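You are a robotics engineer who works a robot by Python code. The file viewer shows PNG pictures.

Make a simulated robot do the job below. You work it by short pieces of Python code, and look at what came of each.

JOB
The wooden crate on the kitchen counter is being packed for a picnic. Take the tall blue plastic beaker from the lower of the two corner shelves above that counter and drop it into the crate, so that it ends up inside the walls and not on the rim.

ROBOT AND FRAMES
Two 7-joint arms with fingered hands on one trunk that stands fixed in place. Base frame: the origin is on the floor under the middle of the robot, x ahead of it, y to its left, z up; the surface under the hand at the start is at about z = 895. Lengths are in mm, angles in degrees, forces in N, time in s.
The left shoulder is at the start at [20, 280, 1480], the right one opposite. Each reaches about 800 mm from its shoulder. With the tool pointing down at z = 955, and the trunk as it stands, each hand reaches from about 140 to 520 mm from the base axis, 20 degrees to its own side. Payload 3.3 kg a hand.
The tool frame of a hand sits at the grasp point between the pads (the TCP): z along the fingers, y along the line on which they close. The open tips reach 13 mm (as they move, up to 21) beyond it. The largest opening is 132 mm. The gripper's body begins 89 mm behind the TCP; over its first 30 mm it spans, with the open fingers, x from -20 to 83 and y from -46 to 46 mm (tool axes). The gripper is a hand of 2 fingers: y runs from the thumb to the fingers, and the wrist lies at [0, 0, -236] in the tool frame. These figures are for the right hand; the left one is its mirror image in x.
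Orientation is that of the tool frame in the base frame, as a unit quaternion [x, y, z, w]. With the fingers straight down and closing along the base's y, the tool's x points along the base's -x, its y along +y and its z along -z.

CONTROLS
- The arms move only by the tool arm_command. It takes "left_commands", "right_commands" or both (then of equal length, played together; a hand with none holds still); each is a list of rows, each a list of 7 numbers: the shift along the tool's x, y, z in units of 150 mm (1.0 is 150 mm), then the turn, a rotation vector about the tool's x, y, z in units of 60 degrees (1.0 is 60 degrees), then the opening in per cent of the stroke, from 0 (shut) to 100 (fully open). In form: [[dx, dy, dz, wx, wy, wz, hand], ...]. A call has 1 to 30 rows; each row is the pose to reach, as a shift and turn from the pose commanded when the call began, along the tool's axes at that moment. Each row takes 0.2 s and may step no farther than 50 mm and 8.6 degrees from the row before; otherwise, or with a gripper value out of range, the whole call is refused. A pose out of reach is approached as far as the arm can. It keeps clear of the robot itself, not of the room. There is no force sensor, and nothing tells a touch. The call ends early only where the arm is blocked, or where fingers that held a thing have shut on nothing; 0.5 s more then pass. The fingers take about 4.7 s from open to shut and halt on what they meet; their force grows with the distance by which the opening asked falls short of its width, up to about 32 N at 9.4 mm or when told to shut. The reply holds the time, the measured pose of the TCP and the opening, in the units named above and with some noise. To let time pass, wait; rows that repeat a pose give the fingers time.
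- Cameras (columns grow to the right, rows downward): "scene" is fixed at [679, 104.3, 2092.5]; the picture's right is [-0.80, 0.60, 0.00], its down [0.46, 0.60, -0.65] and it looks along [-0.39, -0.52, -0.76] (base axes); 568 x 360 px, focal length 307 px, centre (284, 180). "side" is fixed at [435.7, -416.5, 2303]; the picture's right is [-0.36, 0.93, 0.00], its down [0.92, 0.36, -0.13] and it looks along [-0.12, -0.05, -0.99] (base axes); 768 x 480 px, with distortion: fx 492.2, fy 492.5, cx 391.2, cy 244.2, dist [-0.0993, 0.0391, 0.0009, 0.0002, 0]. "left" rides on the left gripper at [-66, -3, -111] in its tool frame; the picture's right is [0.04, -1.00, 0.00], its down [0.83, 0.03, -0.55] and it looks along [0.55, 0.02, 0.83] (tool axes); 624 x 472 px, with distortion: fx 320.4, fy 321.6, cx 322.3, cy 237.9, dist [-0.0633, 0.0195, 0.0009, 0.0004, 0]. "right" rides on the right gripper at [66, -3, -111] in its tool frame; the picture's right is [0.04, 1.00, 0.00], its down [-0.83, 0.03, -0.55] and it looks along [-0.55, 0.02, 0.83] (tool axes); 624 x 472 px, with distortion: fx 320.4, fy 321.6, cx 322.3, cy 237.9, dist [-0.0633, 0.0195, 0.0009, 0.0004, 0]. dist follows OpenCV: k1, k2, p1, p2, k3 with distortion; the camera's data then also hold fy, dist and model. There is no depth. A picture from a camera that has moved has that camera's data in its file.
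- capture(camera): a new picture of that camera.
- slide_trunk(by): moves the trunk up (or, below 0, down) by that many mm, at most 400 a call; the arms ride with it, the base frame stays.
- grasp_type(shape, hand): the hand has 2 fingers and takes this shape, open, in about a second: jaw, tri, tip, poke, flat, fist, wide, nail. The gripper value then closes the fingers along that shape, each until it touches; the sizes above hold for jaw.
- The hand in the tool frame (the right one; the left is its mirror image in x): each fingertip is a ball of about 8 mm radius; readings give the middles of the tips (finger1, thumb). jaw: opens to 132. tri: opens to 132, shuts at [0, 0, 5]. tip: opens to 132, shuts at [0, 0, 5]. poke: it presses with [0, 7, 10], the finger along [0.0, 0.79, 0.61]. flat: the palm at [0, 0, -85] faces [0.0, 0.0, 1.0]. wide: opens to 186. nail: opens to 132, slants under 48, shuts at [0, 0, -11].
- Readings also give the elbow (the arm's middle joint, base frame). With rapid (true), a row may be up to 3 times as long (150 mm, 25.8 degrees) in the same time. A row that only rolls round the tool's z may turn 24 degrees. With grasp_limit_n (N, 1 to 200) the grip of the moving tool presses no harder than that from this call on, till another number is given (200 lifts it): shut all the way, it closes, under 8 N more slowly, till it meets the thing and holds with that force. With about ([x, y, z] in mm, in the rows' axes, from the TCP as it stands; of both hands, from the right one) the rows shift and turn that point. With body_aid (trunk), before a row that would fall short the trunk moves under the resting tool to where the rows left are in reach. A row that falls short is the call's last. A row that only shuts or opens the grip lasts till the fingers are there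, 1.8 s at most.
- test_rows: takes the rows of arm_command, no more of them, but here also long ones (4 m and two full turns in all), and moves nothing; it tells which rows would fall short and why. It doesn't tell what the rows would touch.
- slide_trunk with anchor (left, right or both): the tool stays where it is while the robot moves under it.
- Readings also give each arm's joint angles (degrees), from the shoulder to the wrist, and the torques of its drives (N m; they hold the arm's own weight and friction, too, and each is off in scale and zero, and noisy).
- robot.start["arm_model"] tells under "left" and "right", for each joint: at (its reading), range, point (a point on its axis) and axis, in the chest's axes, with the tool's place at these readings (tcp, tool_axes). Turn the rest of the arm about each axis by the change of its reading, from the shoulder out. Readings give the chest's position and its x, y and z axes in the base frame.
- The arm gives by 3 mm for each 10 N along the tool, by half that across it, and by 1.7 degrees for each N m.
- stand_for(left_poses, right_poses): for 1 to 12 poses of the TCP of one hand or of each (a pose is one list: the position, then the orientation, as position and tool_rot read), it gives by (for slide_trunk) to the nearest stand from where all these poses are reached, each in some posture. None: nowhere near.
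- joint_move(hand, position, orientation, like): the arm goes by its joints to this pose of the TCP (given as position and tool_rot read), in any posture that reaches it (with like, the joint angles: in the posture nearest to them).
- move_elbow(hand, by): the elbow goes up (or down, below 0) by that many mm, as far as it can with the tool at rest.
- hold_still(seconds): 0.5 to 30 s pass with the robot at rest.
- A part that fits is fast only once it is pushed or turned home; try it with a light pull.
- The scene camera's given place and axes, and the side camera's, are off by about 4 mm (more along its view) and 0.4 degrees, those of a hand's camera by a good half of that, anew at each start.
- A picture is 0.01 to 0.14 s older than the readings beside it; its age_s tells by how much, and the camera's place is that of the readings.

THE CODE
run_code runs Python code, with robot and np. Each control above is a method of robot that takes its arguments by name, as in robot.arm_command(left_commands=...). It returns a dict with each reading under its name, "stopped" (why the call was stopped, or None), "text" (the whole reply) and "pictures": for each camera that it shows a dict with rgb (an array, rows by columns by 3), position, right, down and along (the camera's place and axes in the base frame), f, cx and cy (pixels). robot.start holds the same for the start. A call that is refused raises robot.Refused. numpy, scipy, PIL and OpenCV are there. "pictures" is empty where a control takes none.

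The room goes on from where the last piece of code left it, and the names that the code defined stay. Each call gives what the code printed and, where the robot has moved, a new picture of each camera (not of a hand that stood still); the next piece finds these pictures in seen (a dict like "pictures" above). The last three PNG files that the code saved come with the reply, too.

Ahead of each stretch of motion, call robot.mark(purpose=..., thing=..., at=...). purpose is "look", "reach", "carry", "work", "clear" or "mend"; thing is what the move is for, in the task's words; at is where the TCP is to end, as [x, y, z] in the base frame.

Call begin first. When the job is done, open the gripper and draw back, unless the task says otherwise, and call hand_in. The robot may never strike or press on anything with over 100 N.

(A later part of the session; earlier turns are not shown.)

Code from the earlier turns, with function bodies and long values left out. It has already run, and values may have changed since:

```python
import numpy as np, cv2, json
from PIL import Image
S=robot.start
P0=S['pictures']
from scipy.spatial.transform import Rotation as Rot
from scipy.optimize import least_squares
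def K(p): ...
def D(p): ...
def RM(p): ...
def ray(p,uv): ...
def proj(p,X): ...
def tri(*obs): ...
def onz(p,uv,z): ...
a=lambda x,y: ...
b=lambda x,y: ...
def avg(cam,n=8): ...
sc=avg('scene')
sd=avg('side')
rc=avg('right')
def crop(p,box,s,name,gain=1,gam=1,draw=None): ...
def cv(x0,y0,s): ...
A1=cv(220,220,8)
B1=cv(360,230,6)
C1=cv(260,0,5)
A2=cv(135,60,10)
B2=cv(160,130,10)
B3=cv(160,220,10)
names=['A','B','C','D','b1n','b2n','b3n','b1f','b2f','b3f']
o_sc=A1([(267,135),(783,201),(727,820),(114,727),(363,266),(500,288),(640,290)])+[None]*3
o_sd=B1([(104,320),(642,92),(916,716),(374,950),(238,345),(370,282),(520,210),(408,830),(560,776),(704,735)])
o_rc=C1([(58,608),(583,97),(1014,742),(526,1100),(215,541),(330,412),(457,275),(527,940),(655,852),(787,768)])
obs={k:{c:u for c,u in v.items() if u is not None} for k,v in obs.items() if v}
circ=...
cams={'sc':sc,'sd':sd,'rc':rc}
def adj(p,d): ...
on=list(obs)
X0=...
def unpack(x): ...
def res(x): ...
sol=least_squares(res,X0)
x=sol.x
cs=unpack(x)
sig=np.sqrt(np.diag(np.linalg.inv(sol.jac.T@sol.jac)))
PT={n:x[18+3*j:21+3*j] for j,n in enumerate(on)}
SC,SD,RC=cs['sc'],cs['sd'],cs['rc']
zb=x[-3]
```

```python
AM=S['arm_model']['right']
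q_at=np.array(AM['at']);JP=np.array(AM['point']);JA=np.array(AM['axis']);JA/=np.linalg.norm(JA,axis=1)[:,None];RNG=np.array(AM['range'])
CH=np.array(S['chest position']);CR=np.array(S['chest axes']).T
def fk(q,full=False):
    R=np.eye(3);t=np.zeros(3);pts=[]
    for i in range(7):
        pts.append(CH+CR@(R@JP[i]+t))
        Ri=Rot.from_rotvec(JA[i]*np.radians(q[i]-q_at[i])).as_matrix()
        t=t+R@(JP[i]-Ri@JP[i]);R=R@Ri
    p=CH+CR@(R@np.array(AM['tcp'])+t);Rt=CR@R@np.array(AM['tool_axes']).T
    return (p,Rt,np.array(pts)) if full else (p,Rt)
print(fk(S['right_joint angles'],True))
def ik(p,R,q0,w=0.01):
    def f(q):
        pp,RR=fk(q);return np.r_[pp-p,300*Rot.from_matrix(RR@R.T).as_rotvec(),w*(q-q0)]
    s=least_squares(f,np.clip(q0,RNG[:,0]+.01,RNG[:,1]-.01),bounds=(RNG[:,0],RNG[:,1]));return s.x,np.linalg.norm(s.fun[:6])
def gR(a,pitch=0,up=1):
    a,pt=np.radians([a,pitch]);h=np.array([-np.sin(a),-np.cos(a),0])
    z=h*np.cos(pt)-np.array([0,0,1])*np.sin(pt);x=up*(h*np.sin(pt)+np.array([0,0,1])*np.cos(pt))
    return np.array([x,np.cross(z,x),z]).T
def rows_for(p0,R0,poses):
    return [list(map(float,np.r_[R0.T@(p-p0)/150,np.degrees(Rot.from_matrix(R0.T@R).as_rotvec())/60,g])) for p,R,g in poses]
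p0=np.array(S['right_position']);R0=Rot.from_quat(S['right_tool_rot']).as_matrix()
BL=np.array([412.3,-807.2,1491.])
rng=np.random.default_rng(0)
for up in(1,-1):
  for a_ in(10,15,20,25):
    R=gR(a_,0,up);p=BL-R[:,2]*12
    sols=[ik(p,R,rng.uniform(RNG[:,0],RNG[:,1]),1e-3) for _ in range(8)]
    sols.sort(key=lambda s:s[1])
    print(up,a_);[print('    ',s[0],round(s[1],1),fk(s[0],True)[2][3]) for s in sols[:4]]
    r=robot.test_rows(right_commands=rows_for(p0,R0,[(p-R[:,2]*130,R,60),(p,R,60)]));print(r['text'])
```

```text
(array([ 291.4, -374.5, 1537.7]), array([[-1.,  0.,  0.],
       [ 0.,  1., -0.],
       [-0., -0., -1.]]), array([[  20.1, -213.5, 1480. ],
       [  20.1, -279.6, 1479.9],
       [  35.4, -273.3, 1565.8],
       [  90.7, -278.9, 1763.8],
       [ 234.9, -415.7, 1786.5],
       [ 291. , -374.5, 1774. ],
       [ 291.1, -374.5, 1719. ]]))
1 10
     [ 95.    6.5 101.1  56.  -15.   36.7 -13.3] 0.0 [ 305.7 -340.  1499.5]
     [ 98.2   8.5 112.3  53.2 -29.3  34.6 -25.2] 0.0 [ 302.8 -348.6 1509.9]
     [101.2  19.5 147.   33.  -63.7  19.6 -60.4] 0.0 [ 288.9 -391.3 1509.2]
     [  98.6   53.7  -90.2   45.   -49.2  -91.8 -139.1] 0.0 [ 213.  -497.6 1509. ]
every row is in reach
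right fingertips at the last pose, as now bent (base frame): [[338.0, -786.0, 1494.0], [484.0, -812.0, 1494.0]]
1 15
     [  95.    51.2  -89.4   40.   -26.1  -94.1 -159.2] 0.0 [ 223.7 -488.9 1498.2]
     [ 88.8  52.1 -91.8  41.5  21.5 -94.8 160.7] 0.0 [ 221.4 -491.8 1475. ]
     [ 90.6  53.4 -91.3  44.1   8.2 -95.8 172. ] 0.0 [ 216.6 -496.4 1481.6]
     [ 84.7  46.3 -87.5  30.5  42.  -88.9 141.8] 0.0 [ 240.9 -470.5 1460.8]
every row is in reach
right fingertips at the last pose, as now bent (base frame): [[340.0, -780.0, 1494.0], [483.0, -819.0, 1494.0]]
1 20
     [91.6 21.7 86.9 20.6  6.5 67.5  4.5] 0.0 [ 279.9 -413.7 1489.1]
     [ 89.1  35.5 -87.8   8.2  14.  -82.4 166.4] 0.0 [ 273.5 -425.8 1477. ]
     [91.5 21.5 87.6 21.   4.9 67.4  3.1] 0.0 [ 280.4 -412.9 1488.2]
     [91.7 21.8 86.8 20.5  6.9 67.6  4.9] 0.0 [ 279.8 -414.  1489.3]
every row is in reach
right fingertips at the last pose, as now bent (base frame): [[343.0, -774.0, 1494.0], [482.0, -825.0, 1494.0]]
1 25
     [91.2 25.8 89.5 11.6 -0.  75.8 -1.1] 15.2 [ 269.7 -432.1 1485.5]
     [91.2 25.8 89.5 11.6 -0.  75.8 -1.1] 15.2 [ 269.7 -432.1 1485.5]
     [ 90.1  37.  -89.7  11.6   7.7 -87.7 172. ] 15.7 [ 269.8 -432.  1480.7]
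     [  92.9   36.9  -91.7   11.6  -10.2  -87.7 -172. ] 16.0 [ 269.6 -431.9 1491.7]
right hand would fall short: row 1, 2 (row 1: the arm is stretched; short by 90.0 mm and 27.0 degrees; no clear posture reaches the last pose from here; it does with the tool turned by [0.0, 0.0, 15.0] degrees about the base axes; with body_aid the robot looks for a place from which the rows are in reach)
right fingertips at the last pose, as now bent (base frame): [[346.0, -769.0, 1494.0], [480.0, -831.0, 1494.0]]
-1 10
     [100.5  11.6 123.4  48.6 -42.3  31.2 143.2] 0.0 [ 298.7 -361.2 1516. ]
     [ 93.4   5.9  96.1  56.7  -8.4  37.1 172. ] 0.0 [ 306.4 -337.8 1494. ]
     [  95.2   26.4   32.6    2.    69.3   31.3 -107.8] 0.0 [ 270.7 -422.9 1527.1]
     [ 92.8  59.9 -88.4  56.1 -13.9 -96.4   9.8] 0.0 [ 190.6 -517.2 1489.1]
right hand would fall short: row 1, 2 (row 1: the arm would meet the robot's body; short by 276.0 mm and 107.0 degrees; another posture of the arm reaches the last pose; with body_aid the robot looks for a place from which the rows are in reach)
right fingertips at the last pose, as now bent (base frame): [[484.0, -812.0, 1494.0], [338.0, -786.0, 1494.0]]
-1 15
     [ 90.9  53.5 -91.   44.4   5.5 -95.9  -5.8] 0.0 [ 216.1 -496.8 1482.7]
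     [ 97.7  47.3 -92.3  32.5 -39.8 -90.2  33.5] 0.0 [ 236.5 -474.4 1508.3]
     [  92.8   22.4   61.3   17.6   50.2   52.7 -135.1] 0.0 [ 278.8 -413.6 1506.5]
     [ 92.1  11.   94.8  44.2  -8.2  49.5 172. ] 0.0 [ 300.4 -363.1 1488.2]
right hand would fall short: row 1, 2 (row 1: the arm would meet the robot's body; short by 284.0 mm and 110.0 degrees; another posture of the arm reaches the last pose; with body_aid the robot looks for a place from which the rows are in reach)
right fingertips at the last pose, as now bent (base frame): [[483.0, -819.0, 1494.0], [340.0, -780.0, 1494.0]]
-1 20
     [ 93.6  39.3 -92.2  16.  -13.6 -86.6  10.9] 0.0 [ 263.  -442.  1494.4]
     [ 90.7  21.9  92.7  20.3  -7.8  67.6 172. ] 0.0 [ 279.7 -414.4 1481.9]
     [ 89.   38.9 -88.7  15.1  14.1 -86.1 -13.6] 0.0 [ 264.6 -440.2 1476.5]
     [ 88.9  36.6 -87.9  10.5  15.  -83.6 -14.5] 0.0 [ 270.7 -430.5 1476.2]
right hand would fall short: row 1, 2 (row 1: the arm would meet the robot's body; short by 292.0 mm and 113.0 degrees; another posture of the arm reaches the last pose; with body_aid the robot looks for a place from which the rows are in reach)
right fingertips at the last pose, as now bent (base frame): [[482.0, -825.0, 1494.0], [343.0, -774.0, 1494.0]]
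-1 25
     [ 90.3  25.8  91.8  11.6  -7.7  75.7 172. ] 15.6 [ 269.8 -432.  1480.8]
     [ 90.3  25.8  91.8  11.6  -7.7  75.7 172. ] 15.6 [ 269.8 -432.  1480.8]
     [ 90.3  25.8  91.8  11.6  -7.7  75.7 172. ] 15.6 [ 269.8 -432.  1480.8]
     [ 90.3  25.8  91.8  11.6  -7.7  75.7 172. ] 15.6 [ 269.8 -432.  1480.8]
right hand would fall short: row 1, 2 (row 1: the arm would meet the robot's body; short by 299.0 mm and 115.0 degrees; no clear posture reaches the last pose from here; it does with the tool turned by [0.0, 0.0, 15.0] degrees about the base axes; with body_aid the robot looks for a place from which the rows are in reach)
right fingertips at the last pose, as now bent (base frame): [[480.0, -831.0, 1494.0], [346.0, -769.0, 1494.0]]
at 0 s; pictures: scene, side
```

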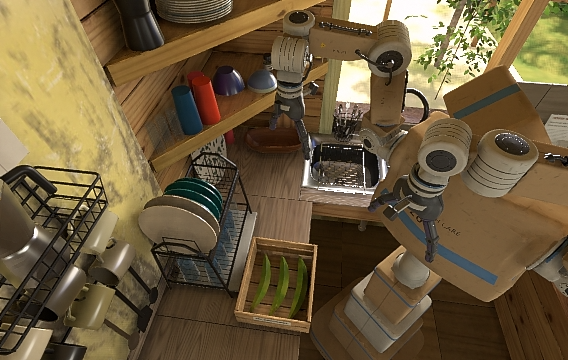

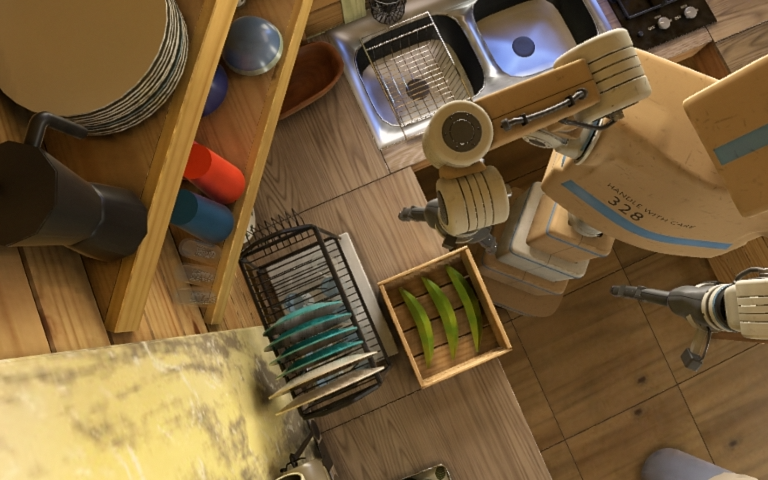

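```python
print('rack far corner',tri((SC,A2([(570,1035)])[0]),(SD,B3([(805,400)])[0]),(RC,(48,193))))
print('rack handle',tri((SC,A2([(830,942)])[0]),(SD,(302,226))))
print('rack corner 2',tri((SC,(237.5,169)),(SD,(315,226)),(RC,(121,114))))
print('plate top approx',tri((SC,(178,206)),(SD,(320,388))), tri((SD,(277,413)),(RC,(212,392))))
def smooth(s): return s*s*(3-2*s)
def interp(pa,Ra,ga,pb,Rb,gb,n,via=None):
    rv=Rot.from_matrix(Ra.T@Rb).as_rotvec();out=[]
    for i in range(1,n+1):
        s=smooth(i/n);R=Ra@Rot.from_rotvec(rv*s).as_matrix()
        p=pa+(pb-pa)*s if via is None else (1-s)**2*pa+2*s*(1-s)*via+s*s*pb
        out.append((p,R,ga+(gb-ga)*i/n))
    return out
def steps(p0,R0,poses):
    m=[0,0]
    for p,R,g in poses:
        m=[max(m[0],np.linalg.norm(p-p0)),max(m[1],np.degrees(Rot.from_matrix(R0.T@R).magnitude()))];p0,R0=p,R
    return m
RG=gR(18);PRE=BL-RG[:,2]*105
path=interp(p0,R0,100,PRE,RG,60,24)
print(PRE,steps(p0,R0,path))
q=np.array(S['right_joint angles'])
for p,R,g in path[1::2]:
    q,e=ik(p,R,q);pts=fk(q,True)[2];print(p,q,round(e,1),'elb',pts[3],'wr',pts[5])
print(robot.test_rows(right_commands=rows_for(p0,R0,path))['text'])
```

```text
rack far corner (array([ 456.9, -780.9, 1215.8]), array([ 3.6, 11. , 14.2]))
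rack handle (array([ 370.8, -654.3, 1316.7]), array([21.1, 21.1]))
rack corner 2 (array([ 331.4, -644.4, 1212.6]), array([0.7, 0.7, 1.2]))
plate top approx (array([ 614.7, -482.2, 1384.3]), array([7.9, 7.9])) (array([ 697. , -537.5, 1377.6]), array([5.3, 5.3]))
[ 444.7 -707.3 1491. ] [np.float64(22.796619854989476), np.float64(6.8673152899809615)]
[ 297.7 -383.4 1534.3] [168.   -2.  136.3  84.5  80.4  82.  126.2] 0.0 elb [ 100.8 -289.  1761. ] wr [ 304.3 -379.3 1770.5]
[ 305.8 -401.4 1531.9] [165.2   2.1 141.5  79.1  76.8  89.2 124.5] 0.0 elb [ 115.8 -307.9 1755. ] wr [ 329.  -384.  1766.4]
[ 318.1 -428.5 1528.3] [159.7   5.8 146.3  71.5  71.2  98.2 118.6] 0.0 elb [ 141.8 -324.8 1742.1] wr [ 364.6 -389.7 1756.7]
[ 333.6 -462.6 1523.7] [151.5   7.3 147.   61.9  66.6 105.6 108.8] 0.0 elb [ 177.7 -332.1 1720.7] wr [ 405.3 -395.4 1738.6]
[ 351.1 -501.2 1518.6] [141.3   9.  145.7  49.8  65.7 112.5 100. ] 0.0 elb [ 216.4 -341.1 1688. ] wr [ 445.3 -401.2 1710.9]
[ 369.7 -542.1 1513.1] [130.3  10.  139.2  36.7  65.2 115.   88.1] 0.0 elb [ 250.  -348.6 1647.2] wr [ 479.1 -408.3 1674.2]
[ 388.3 -583.  1507.6] [119.5  12.9 130.9  22.   64.2 115.   76. ] 0.0 elb [ 272.1 -365.5 1601.2] wr [ 503.3 -418.3 1631.9]
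[ 405.8 -621.7 1502.5] [110.6  16.1 118.2   9.9  60.  109.2  62.2] 0.0 elb [ 280.2 -384.2 1563.5] wr [ 517.1 -431.9 1588.7]
[ 421.3 -655.7 1497.9] [104.6  18.8 105.    3.1  55.2 100.8  51.8] 0.0 elb [ 280.1 -399.3 1540.2] wr [ 522.1 -448.3 1549.4]
[ 433.6 -682.9 1494.3] [100.8  19.7  92.9   2.   52.8  91.5  46.8] 0.0 elb [ 280.1 -404.6 1528.4] wr [ 521.5 -464.8 1518.3]
[ 441.8 -700.8 1491.9] [98.3 20.3 84.8  2.  51.4 84.9 44.6] 0.0 elb [ 280.2 -407.1 1520.7] wr [ 519.  -477.6 1498.1]
[ 444.7 -707.3 1491. ] [97.4 20.6 81.9  2.  50.8 82.6 43.9] 0.0 elb [ 280.1 -408.2 1517.7] wr [ 517.7 -482.6 1491. ]
every row is in reach
right fingertips at the last pose, as now bent (base frame): [[370.0, -688.0, 1494.0], [511.0, -734.0, 1494.0]]
at 0 s; pictures: scene, side
```

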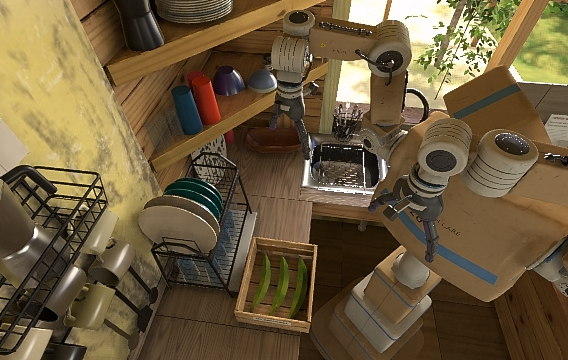

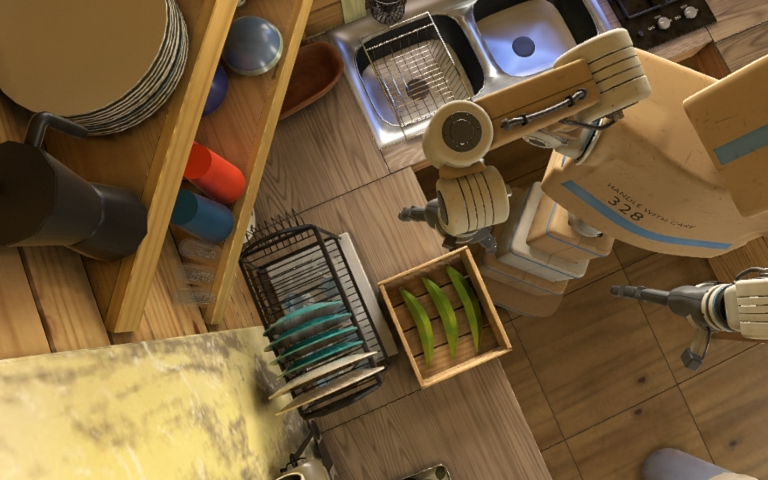

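```python
def show(r):
    print('stopped',r['stopped'],'t',r['clock'])
    for k in('right_position','right_tool_rot','right_finger_gap','right_fingertips','right_joint angles','right_joint torques','right_elbow','chest position'): print(k,r.get(k))
PRE=BL-RG[:,2]*105+[0,0,3]
path=interp(p0,R0,100,PRE,RG,58,24)
robot.mark(purpose='reach',thing='tall blue plastic beaker',at=[float(v) for v in BL-RG[:,2]*12])
r1=robot.arm_command(right_commands=rows_for(p0,R0,path));show(r1);print(PRE,Rot.from_matrix(RG).as_quat().round(3).tolist())
```

```text
stopped None t 5.5
right_position [445.4, -709.9, 1493.4]
right_tool_rot [-0.415, 0.573, -0.416, -0.571]
right_finger_gap 74.9
right_fingertips [[0.4, 46.4, 5.7], [-0.2, -45.9, 4.7]]
right_joint angles [96.5, 13.8, 71.7, 15.0, 57.5, 70.6, 48.8]
right_joint torques [16.68, -1.01, -3.05, 1.56, -0.8, 0.55, -0.02]
right_elbow [293.2, -375.7, 1519.7]
chest position [5.4, -4.0, 1478.0]
[ 444.7 -707.3 1494. ] [-0.416, 0.572, -0.416, -0.572]
at 5 s; pictures: scene, right, side
```

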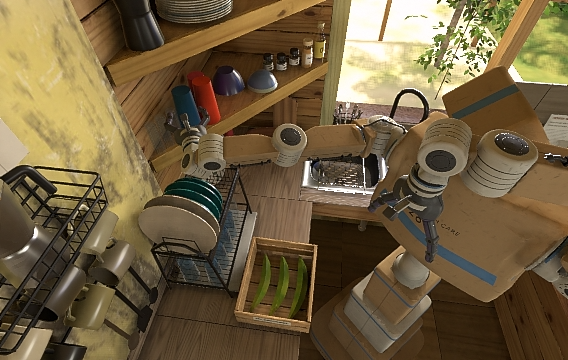

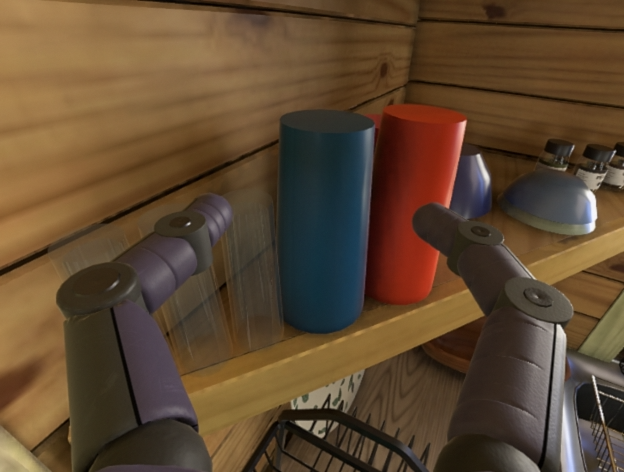

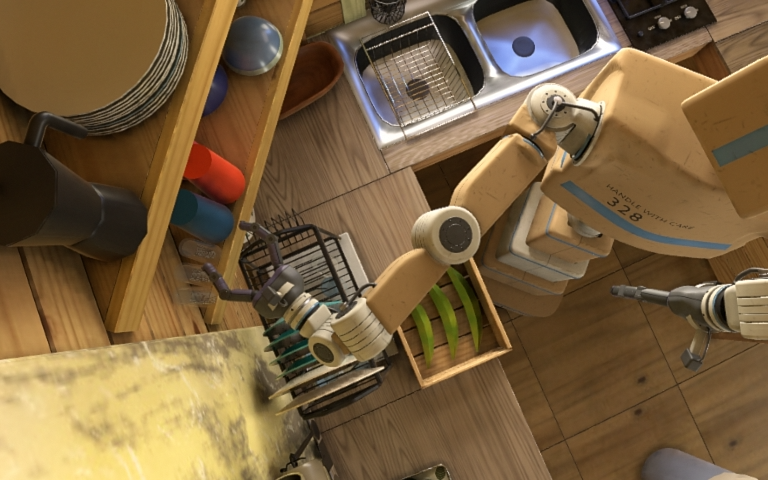

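```python
rc1=avg('right');sd1=avg('side');sc1=avg('scene')
def circle(c,r,z,n=48):
    t=np.linspace(0,2*np.pi,n);return np.c_[c[0]+r*np.cos(t),c[1]+r*np.sin(t),np.full(n,z)]
bx,by,rx,ry,zt,zb,rt,rb=x[-8:]
p1=np.array(r1['right_position']);R1=Rot.from_quat(r1['right_tool_rot']).as_matrix()
tips=[p1+R1@np.array(t) for t in r1['right_fingertips']]
G=(0,255,0);Y=(255,255,0)
dr=[(circle((bx,by),rt,zt),G),(circle((bx,by),rb,zb),G),(circle((rx,ry),rt,zt),G),(circle((rx,ry),rb,zb),G),(circle((470,-781.5),17,1473),Y),(circle((511.8,-773.4),17,1470),Y)]+[(t,Y) for t in tips]
crop(rc1,(160,80,490,350),4,'a.png',gam=.7,draw=dr)
crop(rc1,(160,80,490,350),4,'b.png',gam=.7)
crop(sd1,(160,170,320,330),7,'c.png',gam=.7,draw=dr)
print({k:v for k,v in rc1.items() if k!='rgb'})
```

```text
{'position': array([ 483. , -604.8, 1559.9]), 'right': array([-1. ,  0.3,  0. ]), 'down': array([ 0.1,  0.5, -0.8]), 'along': array([-0.3, -0.8, -0.6]), 'f': 320.4, 'cx': 322.3, 'cy': 237.9, 'fy': 321.6, 'dist': array([-0.1,  0. ,  0. ,  0. ,  0. ]), 'model': 'radial', 'age_s': 0.097}
at 5 s; pictures: a.png, b.png, c.png
```

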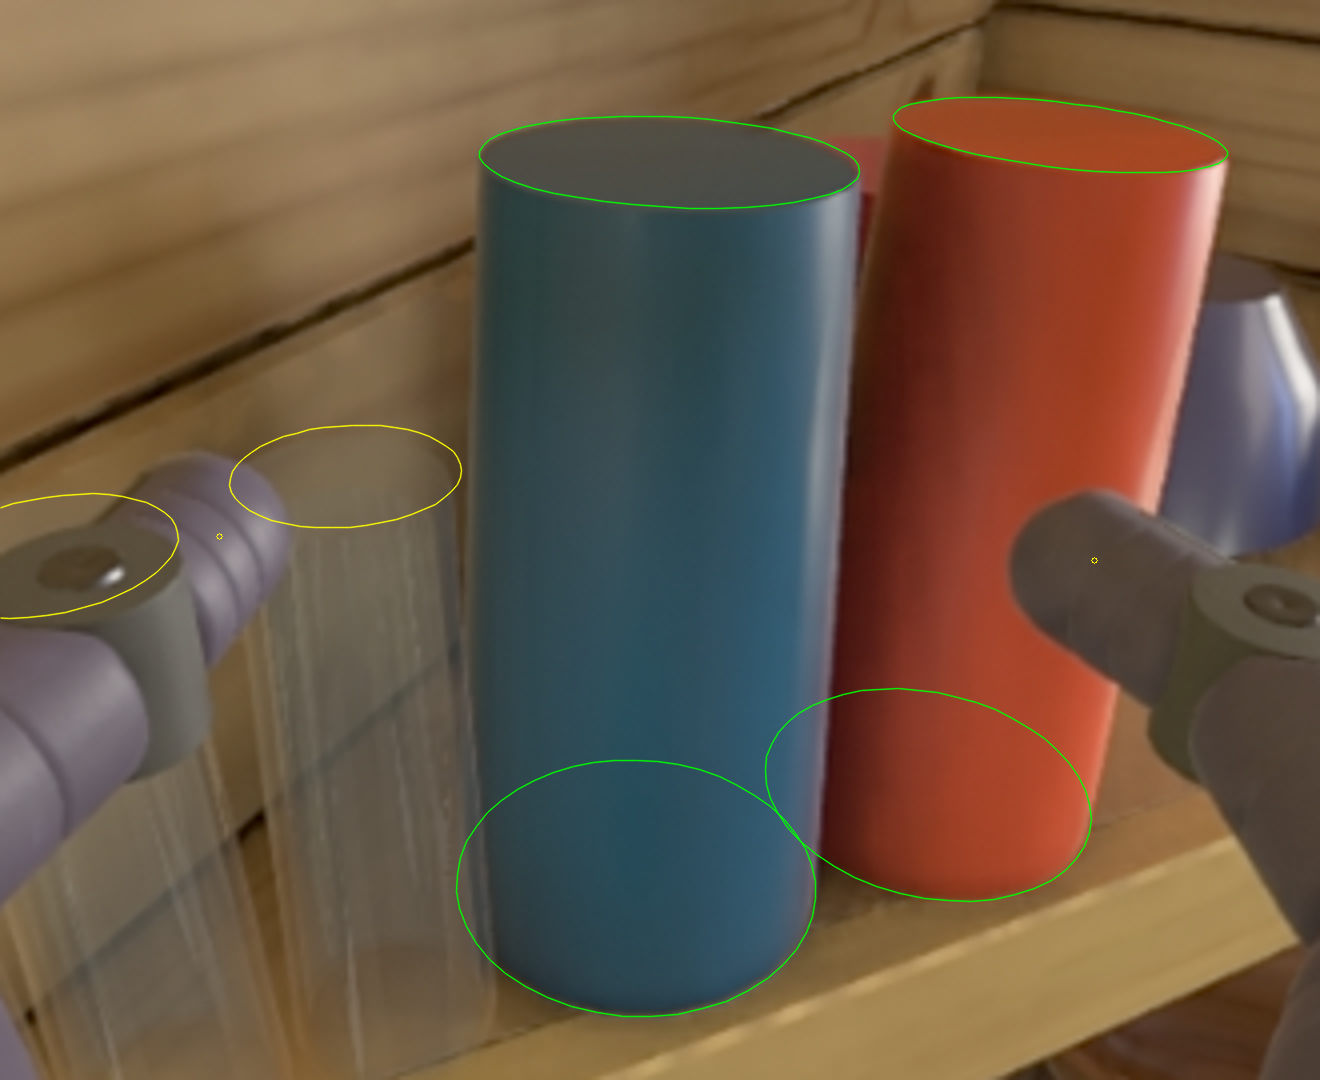

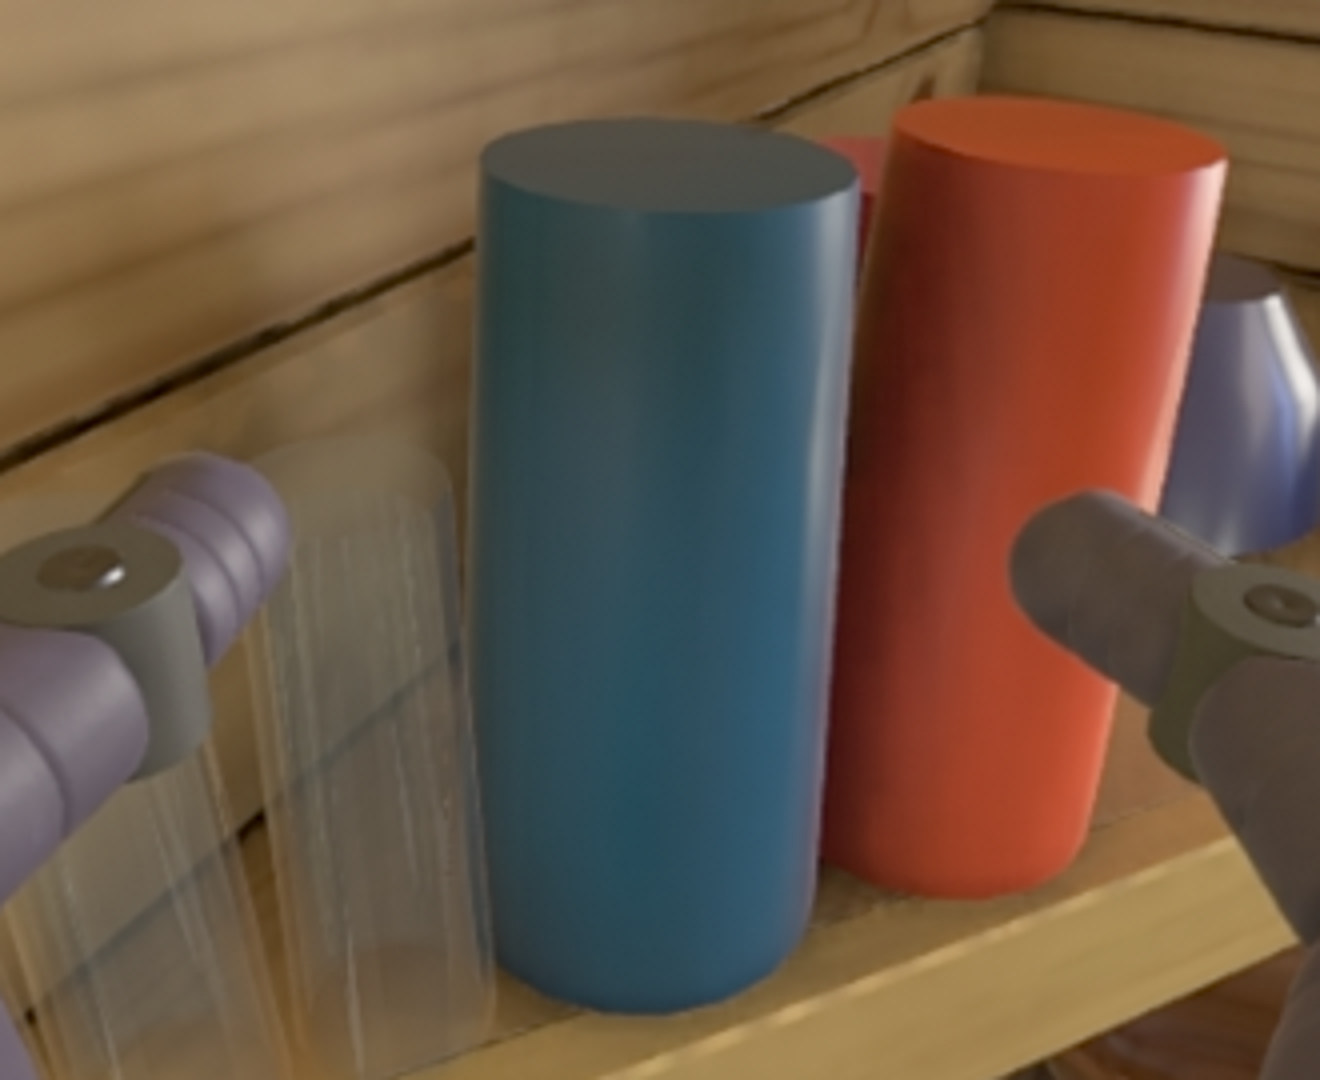

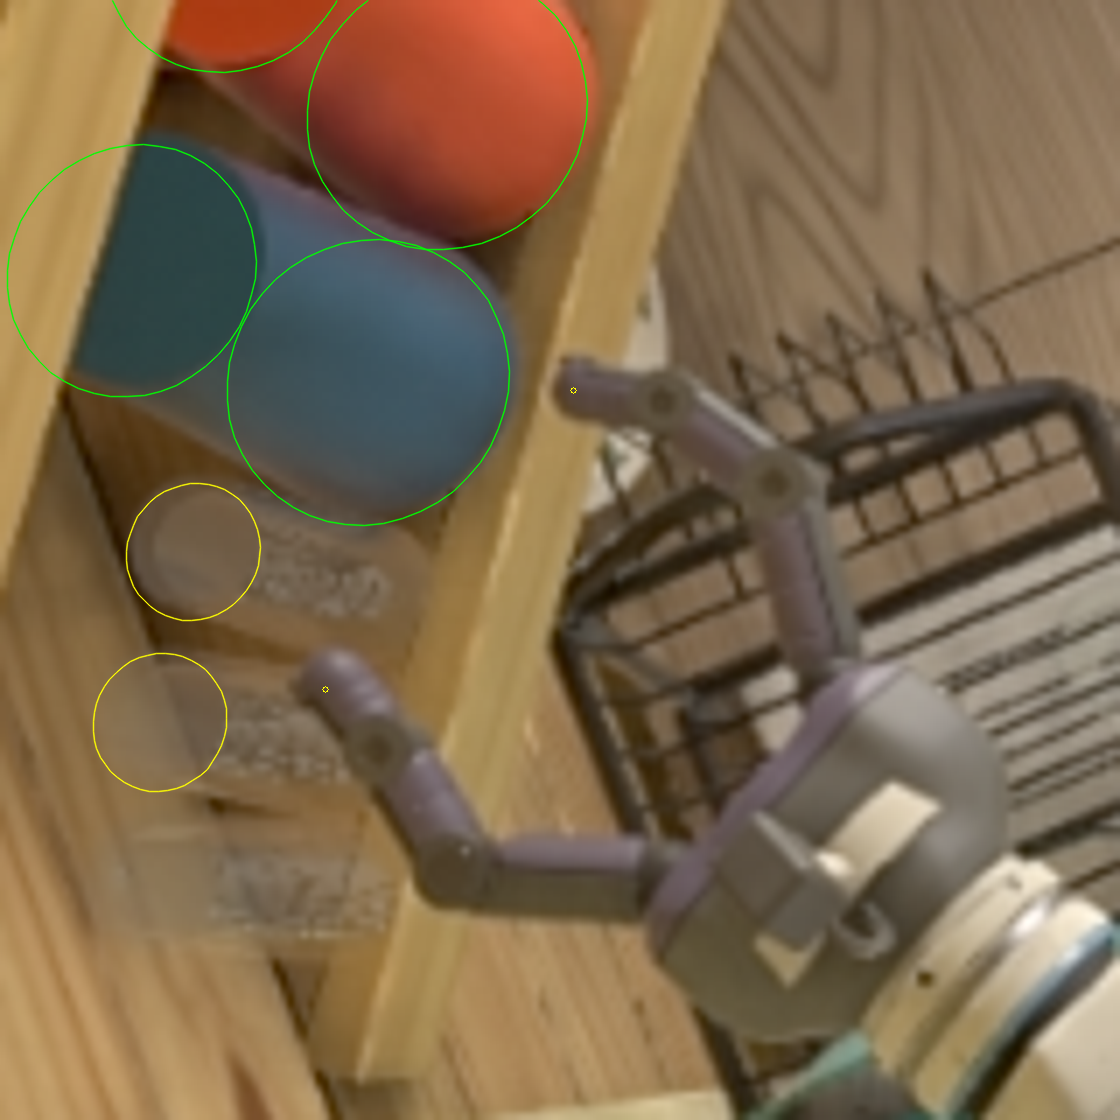

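```python
B4=cv(160,170,7);C2=cv(160,80,4)
for n,u,uh in [('tip',(578,388),(1085,563)),('DIP',(662,398),(1285,603)),('PIP',(775,485),None),('ttip',(330,684),(210,532)),('tIP',(380,748),(80,568)),('tMP',(452,868),None)]:
    P=onz(sd1,B4([u])[0],p1[2]+(0 if 'tip' in n else 9)); print(n,R1.T@(P-p1), None if uh is None else R1.T@(tri((sd1,B4([u])[0]),(rc1,C2([uh])[0]))[0]-p1))
print('PIP top',R1.T@(tri((sd1,B4([(775,485)])[0]),(rc1,(538,297)))[0]-p1),'tMP top',R1.T@(tri((sd1,B4([(452,868)])[0]),(rc1,(97,283)))[0]-p1))
circ['blue']+=[('rc1','t',C2([(482,158),(520,134),(640,119),(760,127),(830,149),(859,176),(820,201),(700,212),(570,201),(505,181)])),('rc1','b',C2([(510,968),(570,1003),(650,1014),(730,997),(790,955)]))]
circ['red']+=[('rc1','t',C2([(892,120),(920,103),(1000,98),(1100,106),(1190,129),(1227,157),(1180,171),(1080,169),(980,156),(915,138)])),('rc1','b',C2([(850,867),(910,891),(980,898),(1050,880),(1080,848)]))]
cams={'sc':sc,'sd':sd,'rc':rc,'rc1':rc1}
X1=np.r_[x[:18],np.zeros(6),x[18:]]
def res2(x):
    cs=unpack(x);r=[]
    for i,s in enumerate((1,1,.7,.6)): r+=list(x[6*i:6*i+3]/(3*s))+list(x[6*i+3:6*i+6]/(.3*s))
    for j,n in enumerate(on):
        for c,u in obs[n].items(): r+=list((proj(cs[c],x[24+3*j:27+3*j])[0]-u)/.5)
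    bx,by,rx,ry,zt,zb,rt,rb=x[-8:]
    for n,ctr in(('blue',(bx,by)),('red',(rx,ry))):
        for c,w,pts in circ[n]:
            uv=proj(cs[c],circle(ctr,rt if w=='t' else rb,zt if w=='t' else zb,200)).astype(np.float64)
            for u in pts:
                i=min(np.argmin(np.linalg.norm(uv-u,axis=1)),198);t=uv[i+1]-uv[i];t/=np.linalg.norm(t);d=u-uv[i];r.append((t[0]*d[1]-t[1]*d[0])/.5)
    for T,u,uh in zip(tips,B4([(578,388),(330,684)]),C2([(1085,563),(210,532)])):
        r+=list((proj(cs['sd'],T)[0]-u)/.8)+list((proj(cs['rc1'],T)[0]-uh)/2.)
    return np.array(r)
sol2=least_squares(res2,X1);x2=sol2.x;cs2=unpack(x2)
print(np.round(x2[:24],2).tolist(),np.sqrt(np.mean(sol2.fun**2)));print(x2[-8:],np.sqrt(np.diag(np.linalg.inv(sol2.jac.T@sol2.jac)))[-8:])
PT={n:x2[24+3*j:27+3*j] for j,n in enumerate(on)};print(PT)
SC,SD,RC,RC1=[cs2[c] for c in cams]
print('glass1 top',tri((SC,A2([(362,500)])[0]),(SD,B3([(283,275)])[0]),(RC1,C2([(345,478)])[0])))
print('glass2 top',tri((SC,A2([(255,570)])[0]),(SD,B3([(235,520)])[0])))
crop(rc1,(20,170,300,400),4,'a.png',gam=.8,gain=1.3,draw=[(circle((550.4,-762.6),17,1472),Y),(circle((511.8,-773.4),17,1472),Y)])
```

```text
tip [ 0.1 47.5  5.1] [-0.6 46.6  5.9]
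DIP [  9.1  59.  -15.4] [  7.1  58.  -14. ]
PIP [  9.1  60.5 -50.1] None
ttip [ -0.1 -44.3   4.5] [  0.9 -45.2   3.8]
tIP [  8.8 -46.3 -18. ] [ 10.3 -47.6 -19.2]
tMP [  8.8 -56.3 -50. ] None
PIP top [  7.1  59.8 -48.7] tMP top [ 11.7 -56.7 -51.9]
[-2.0, 1.24, -1.55, 0.16, -0.02, -0.17, -0.2, 0.36, 0.41, -0.09, -0.05, 0.2, -0.33, -0.54, -0.02, -0.04, 0.03, -0.17, -1.0, 0.54, 0.38, 0.04, -0.26, -0.04] 0.48316114876389954
[ 410.7 -807.7  330.  -818.7 1509.8 1350.9   30.7   40.7] [0.6 1.1 0.8 1.1 0.8 1.4 0.2 0.4]
{'A': array([ 389.3, -478. ,  987.9]), 'B': array([ 207.2, -289.5,  992.3]), 'C': array([ 422. ,  -83.7, 1002.5]), 'D': array([ 601.8, -268.5, 1001.6]), 'b1n': array([ 375. , -418.5,  920.5]), 'b2n': array([ 323.2, -370.9,  907.6]), 'b3n': array([ 268.2, -320.8,  919.8]), 'b1f': array([ 553.4, -264.9,  929.3]), 'b2f': array([ 505.4, -208.9,  929.7]), 'b3f': array([ 464.1, -152. ,  923.1]), 'lipT': array([ 595.7, -734.1, 1343.6]), 'lipB': array([ 596. , -732.2, 1295.1])}
glass1 top (array([ 468.8, -782.4, 1471.8]), array([1.3, 0.7, 0.8]))
glass2 top (array([ 510.3, -774. , 1468.6]), array([1.3, 1.3]))
at 5 s; pictures: a.png
```

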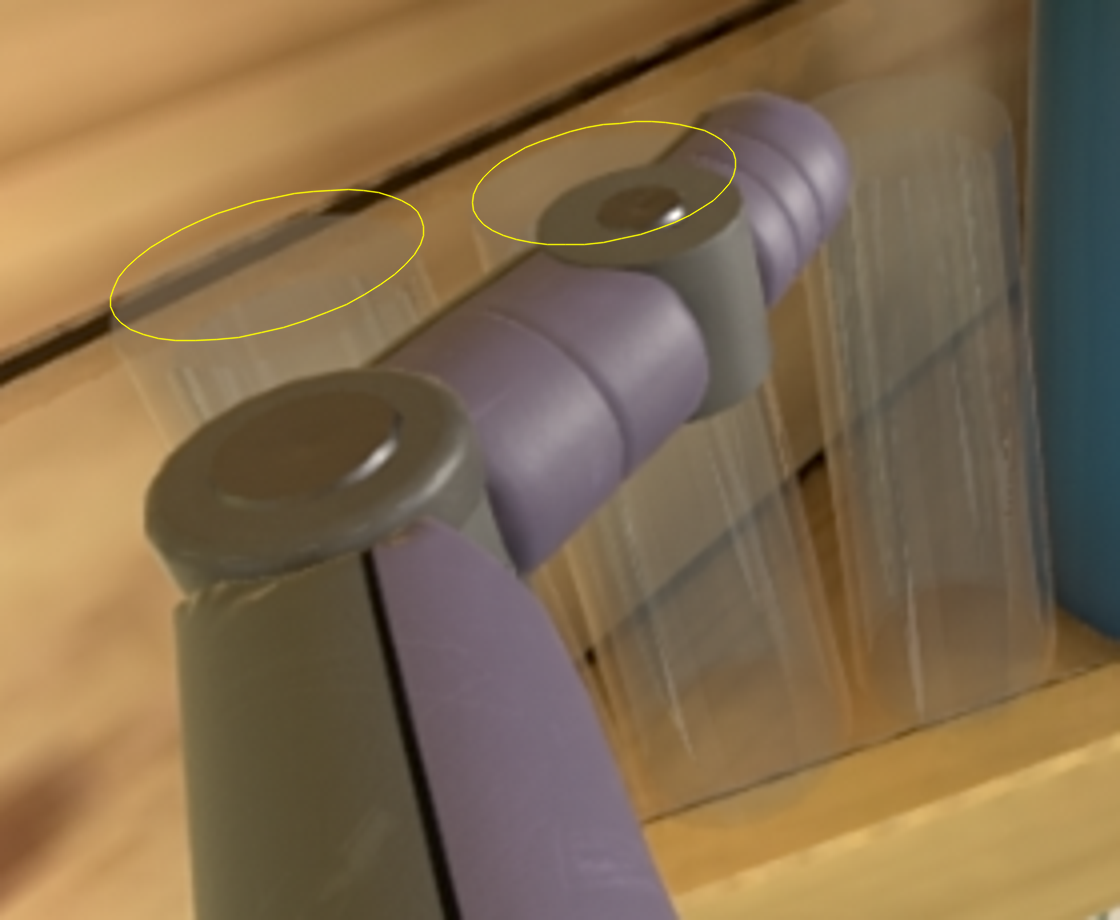

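```python
def pose(n=6):
    ps=[];qs=[]
    for i in range(n):
        r=robot.capture(camera='scene');ps.append(r['right_position']);qs.append(r['right_tool_rot'])
    return np.mean(ps,0),Rot.from_quat(qs).mean().as_matrix(),np.std(ps,0)
try:
    pm,Rm,s_=pose();print(pm,s_)
except Exception as e:
    print('no readings in capture',e);pm,Rm=p1,R1
BL=np.array([410.8,-807.7,1490.])
GP=BL-RG[:,2]*3.8
path=interp(pm,RG,55,GP,RG,55,9)
rows=rows_for(pm,RG,path)
t=robot.test_rows(right_commands=rows);print(t['text'],GP)
if 'every row is in reach' in t['text']:
    robot.mark(purpose='reach',thing='tall blue plastic beaker',at=[float(v) for v in GP])
    r2=robot.arm_command(right_commands=rows);show(r2)
    crop(avg('side',4),(160,140,280,290),7,'a.png',gam=.7)
```

```text
no readings in capture 'right_position'
every row is in reach
right fingertips at the last pose, as now bent (base frame): [[363.0, -791.0, 1493.0], [451.0, -820.0, 1494.0]] [ 412.  -804.1 1490. ]
stopped None t 7.7
right_position [413.2, -803.2, 1491.7]
right_tool_rot [-0.415, 0.573, -0.416, -0.572]
right_finger_gap 72.2
right_fingertips [[0.1, 43.9, 4.9], [0.2, -45.4, 4.9]]
right_joint angles [94.4, 24.0, 70.3, 16.0, 41.0, 61.5, 35.7]
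right_joint torques [14.55, -1.29, -3.45, 1.48, -0.93, 0.31, 0.0]
right_elbow [275.9, -427.5, 1509.8]
chest position [5.2, -3.8, 1480.0]
at 8 s; pictures: scene, right, side, a.png
```

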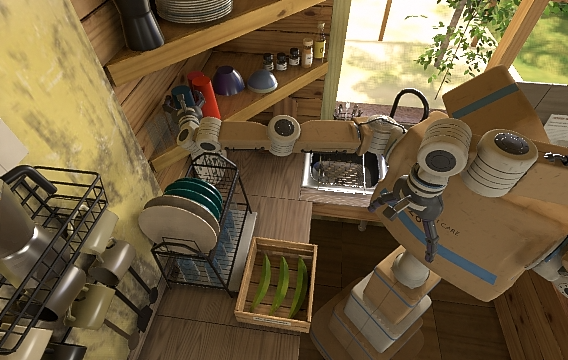

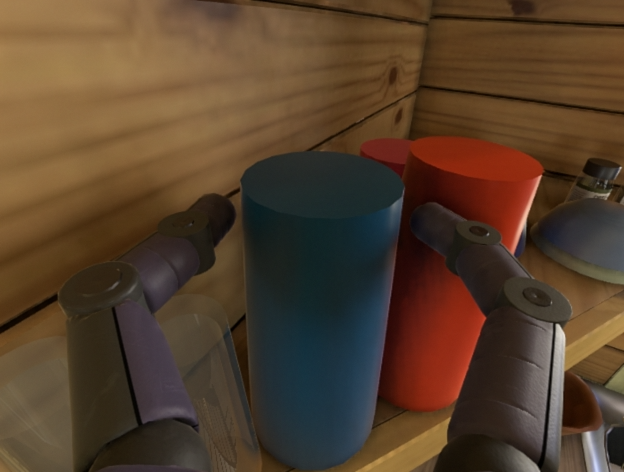

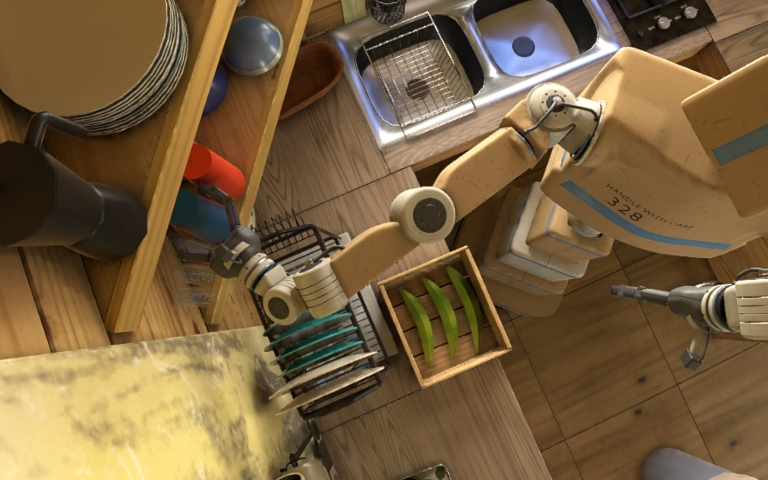

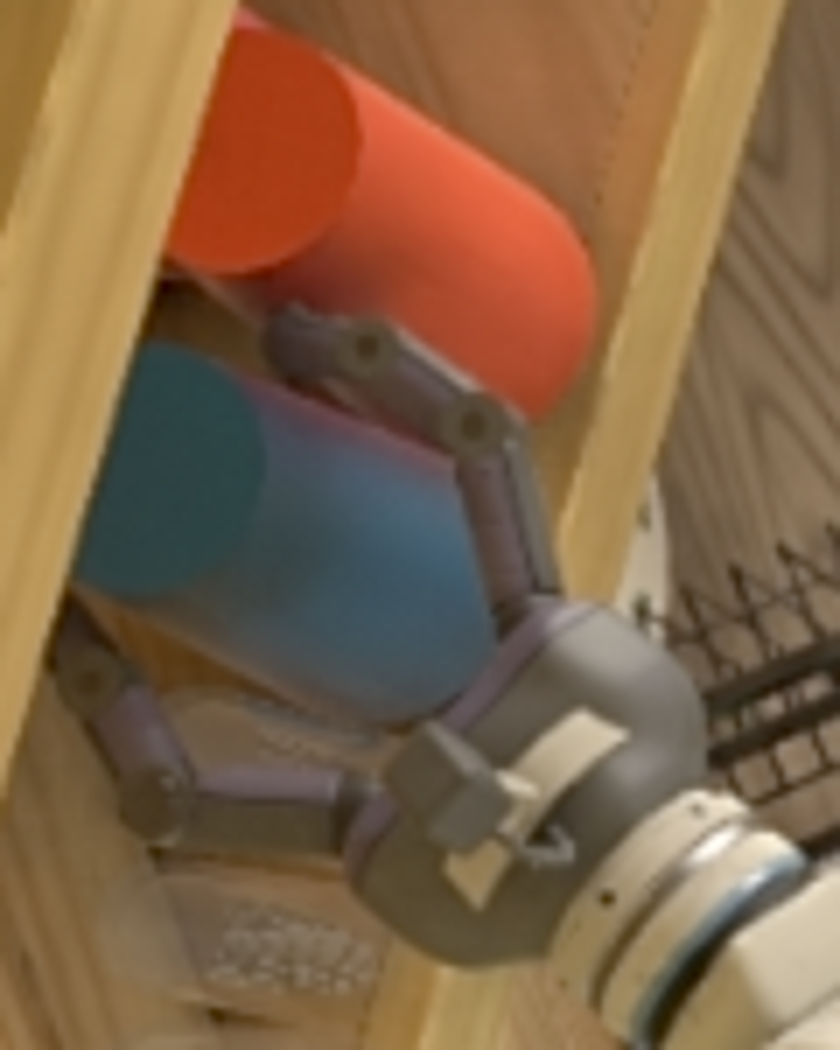

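```python
rc2=avg('right');p2=np.array(r2['right_position']);R2=Rot.from_quat(r2['right_tool_rot']).as_matrix()
RC2=adj(rc2,x2[18:24])
bx,by,rx,ry,zt,zb,rt,rb=x2[-8:]
tips2=[p2+R2@np.array(t) for t in r2['right_fingertips']]
print(R2.T@(np.array([bx,by,p2[2]])-p2), rc2['position'], p2+R2@[66,-3,-111])
crop(rc2,(170,110,560,330),3,'a.png',gam=.7,draw=[(circle((bx,by),rt,zt),G),(circle((rx,ry),rt,zt),G),(circle((bx,by),32,p2[2]),Y),(np.array(tips2),Y),(np.array([bx,by,p2[2]]),Y)])
```

```text
[0.  1.  5.1] [ 449.5 -699.3 1558.8] [ 450.3 -698.6 1557.7]
at 8 s; pictures: a.png
```

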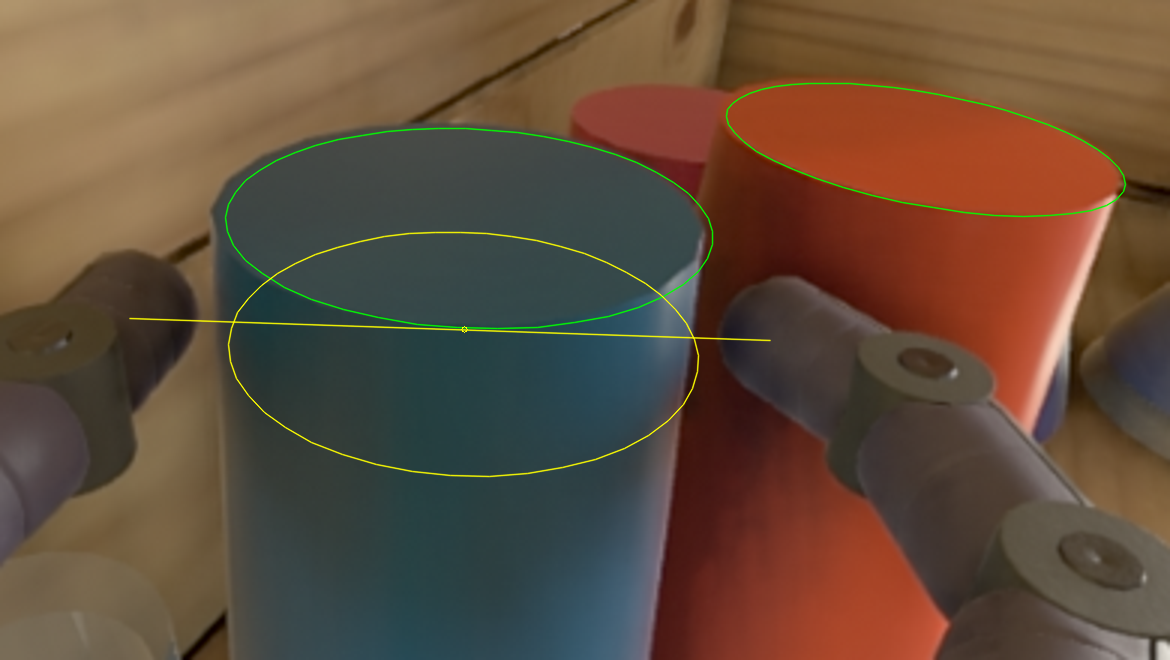

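```python
robot.mark(purpose='reach',thing='tall blue plastic beaker',at=[float(v) for v in GP])
r3=robot.arm_command(right_commands=[[-1/150,0,1.5/150,0,0,0,52],[-1/150,0,1.5/150,0,0,0,0]],grasp_limit_n=28);show(r3)
```

```text
stopped None t 9.1
right_position [411.5, -805.0, 1491.8]
right_tool_rot [-0.415, 0.573, -0.416, -0.572]
right_finger_gap 54.2
right_fingertips [[-0.8, 33.9, 4.2], [1.1, -34.9, 3.9]]
right_joint angles [94.2, 24.2, 70.5, 16.0, 40.5, 61.5, 35.4]
right_joint torques [15.01, -1.06, -3.08, 1.67, -0.96, 0.39, -0.02]
right_elbow [273.8, -424.9, 1508.9]
chest position [5.2, -3.8, 1480.0]
at 9 s; pictures: scene, right, side
```

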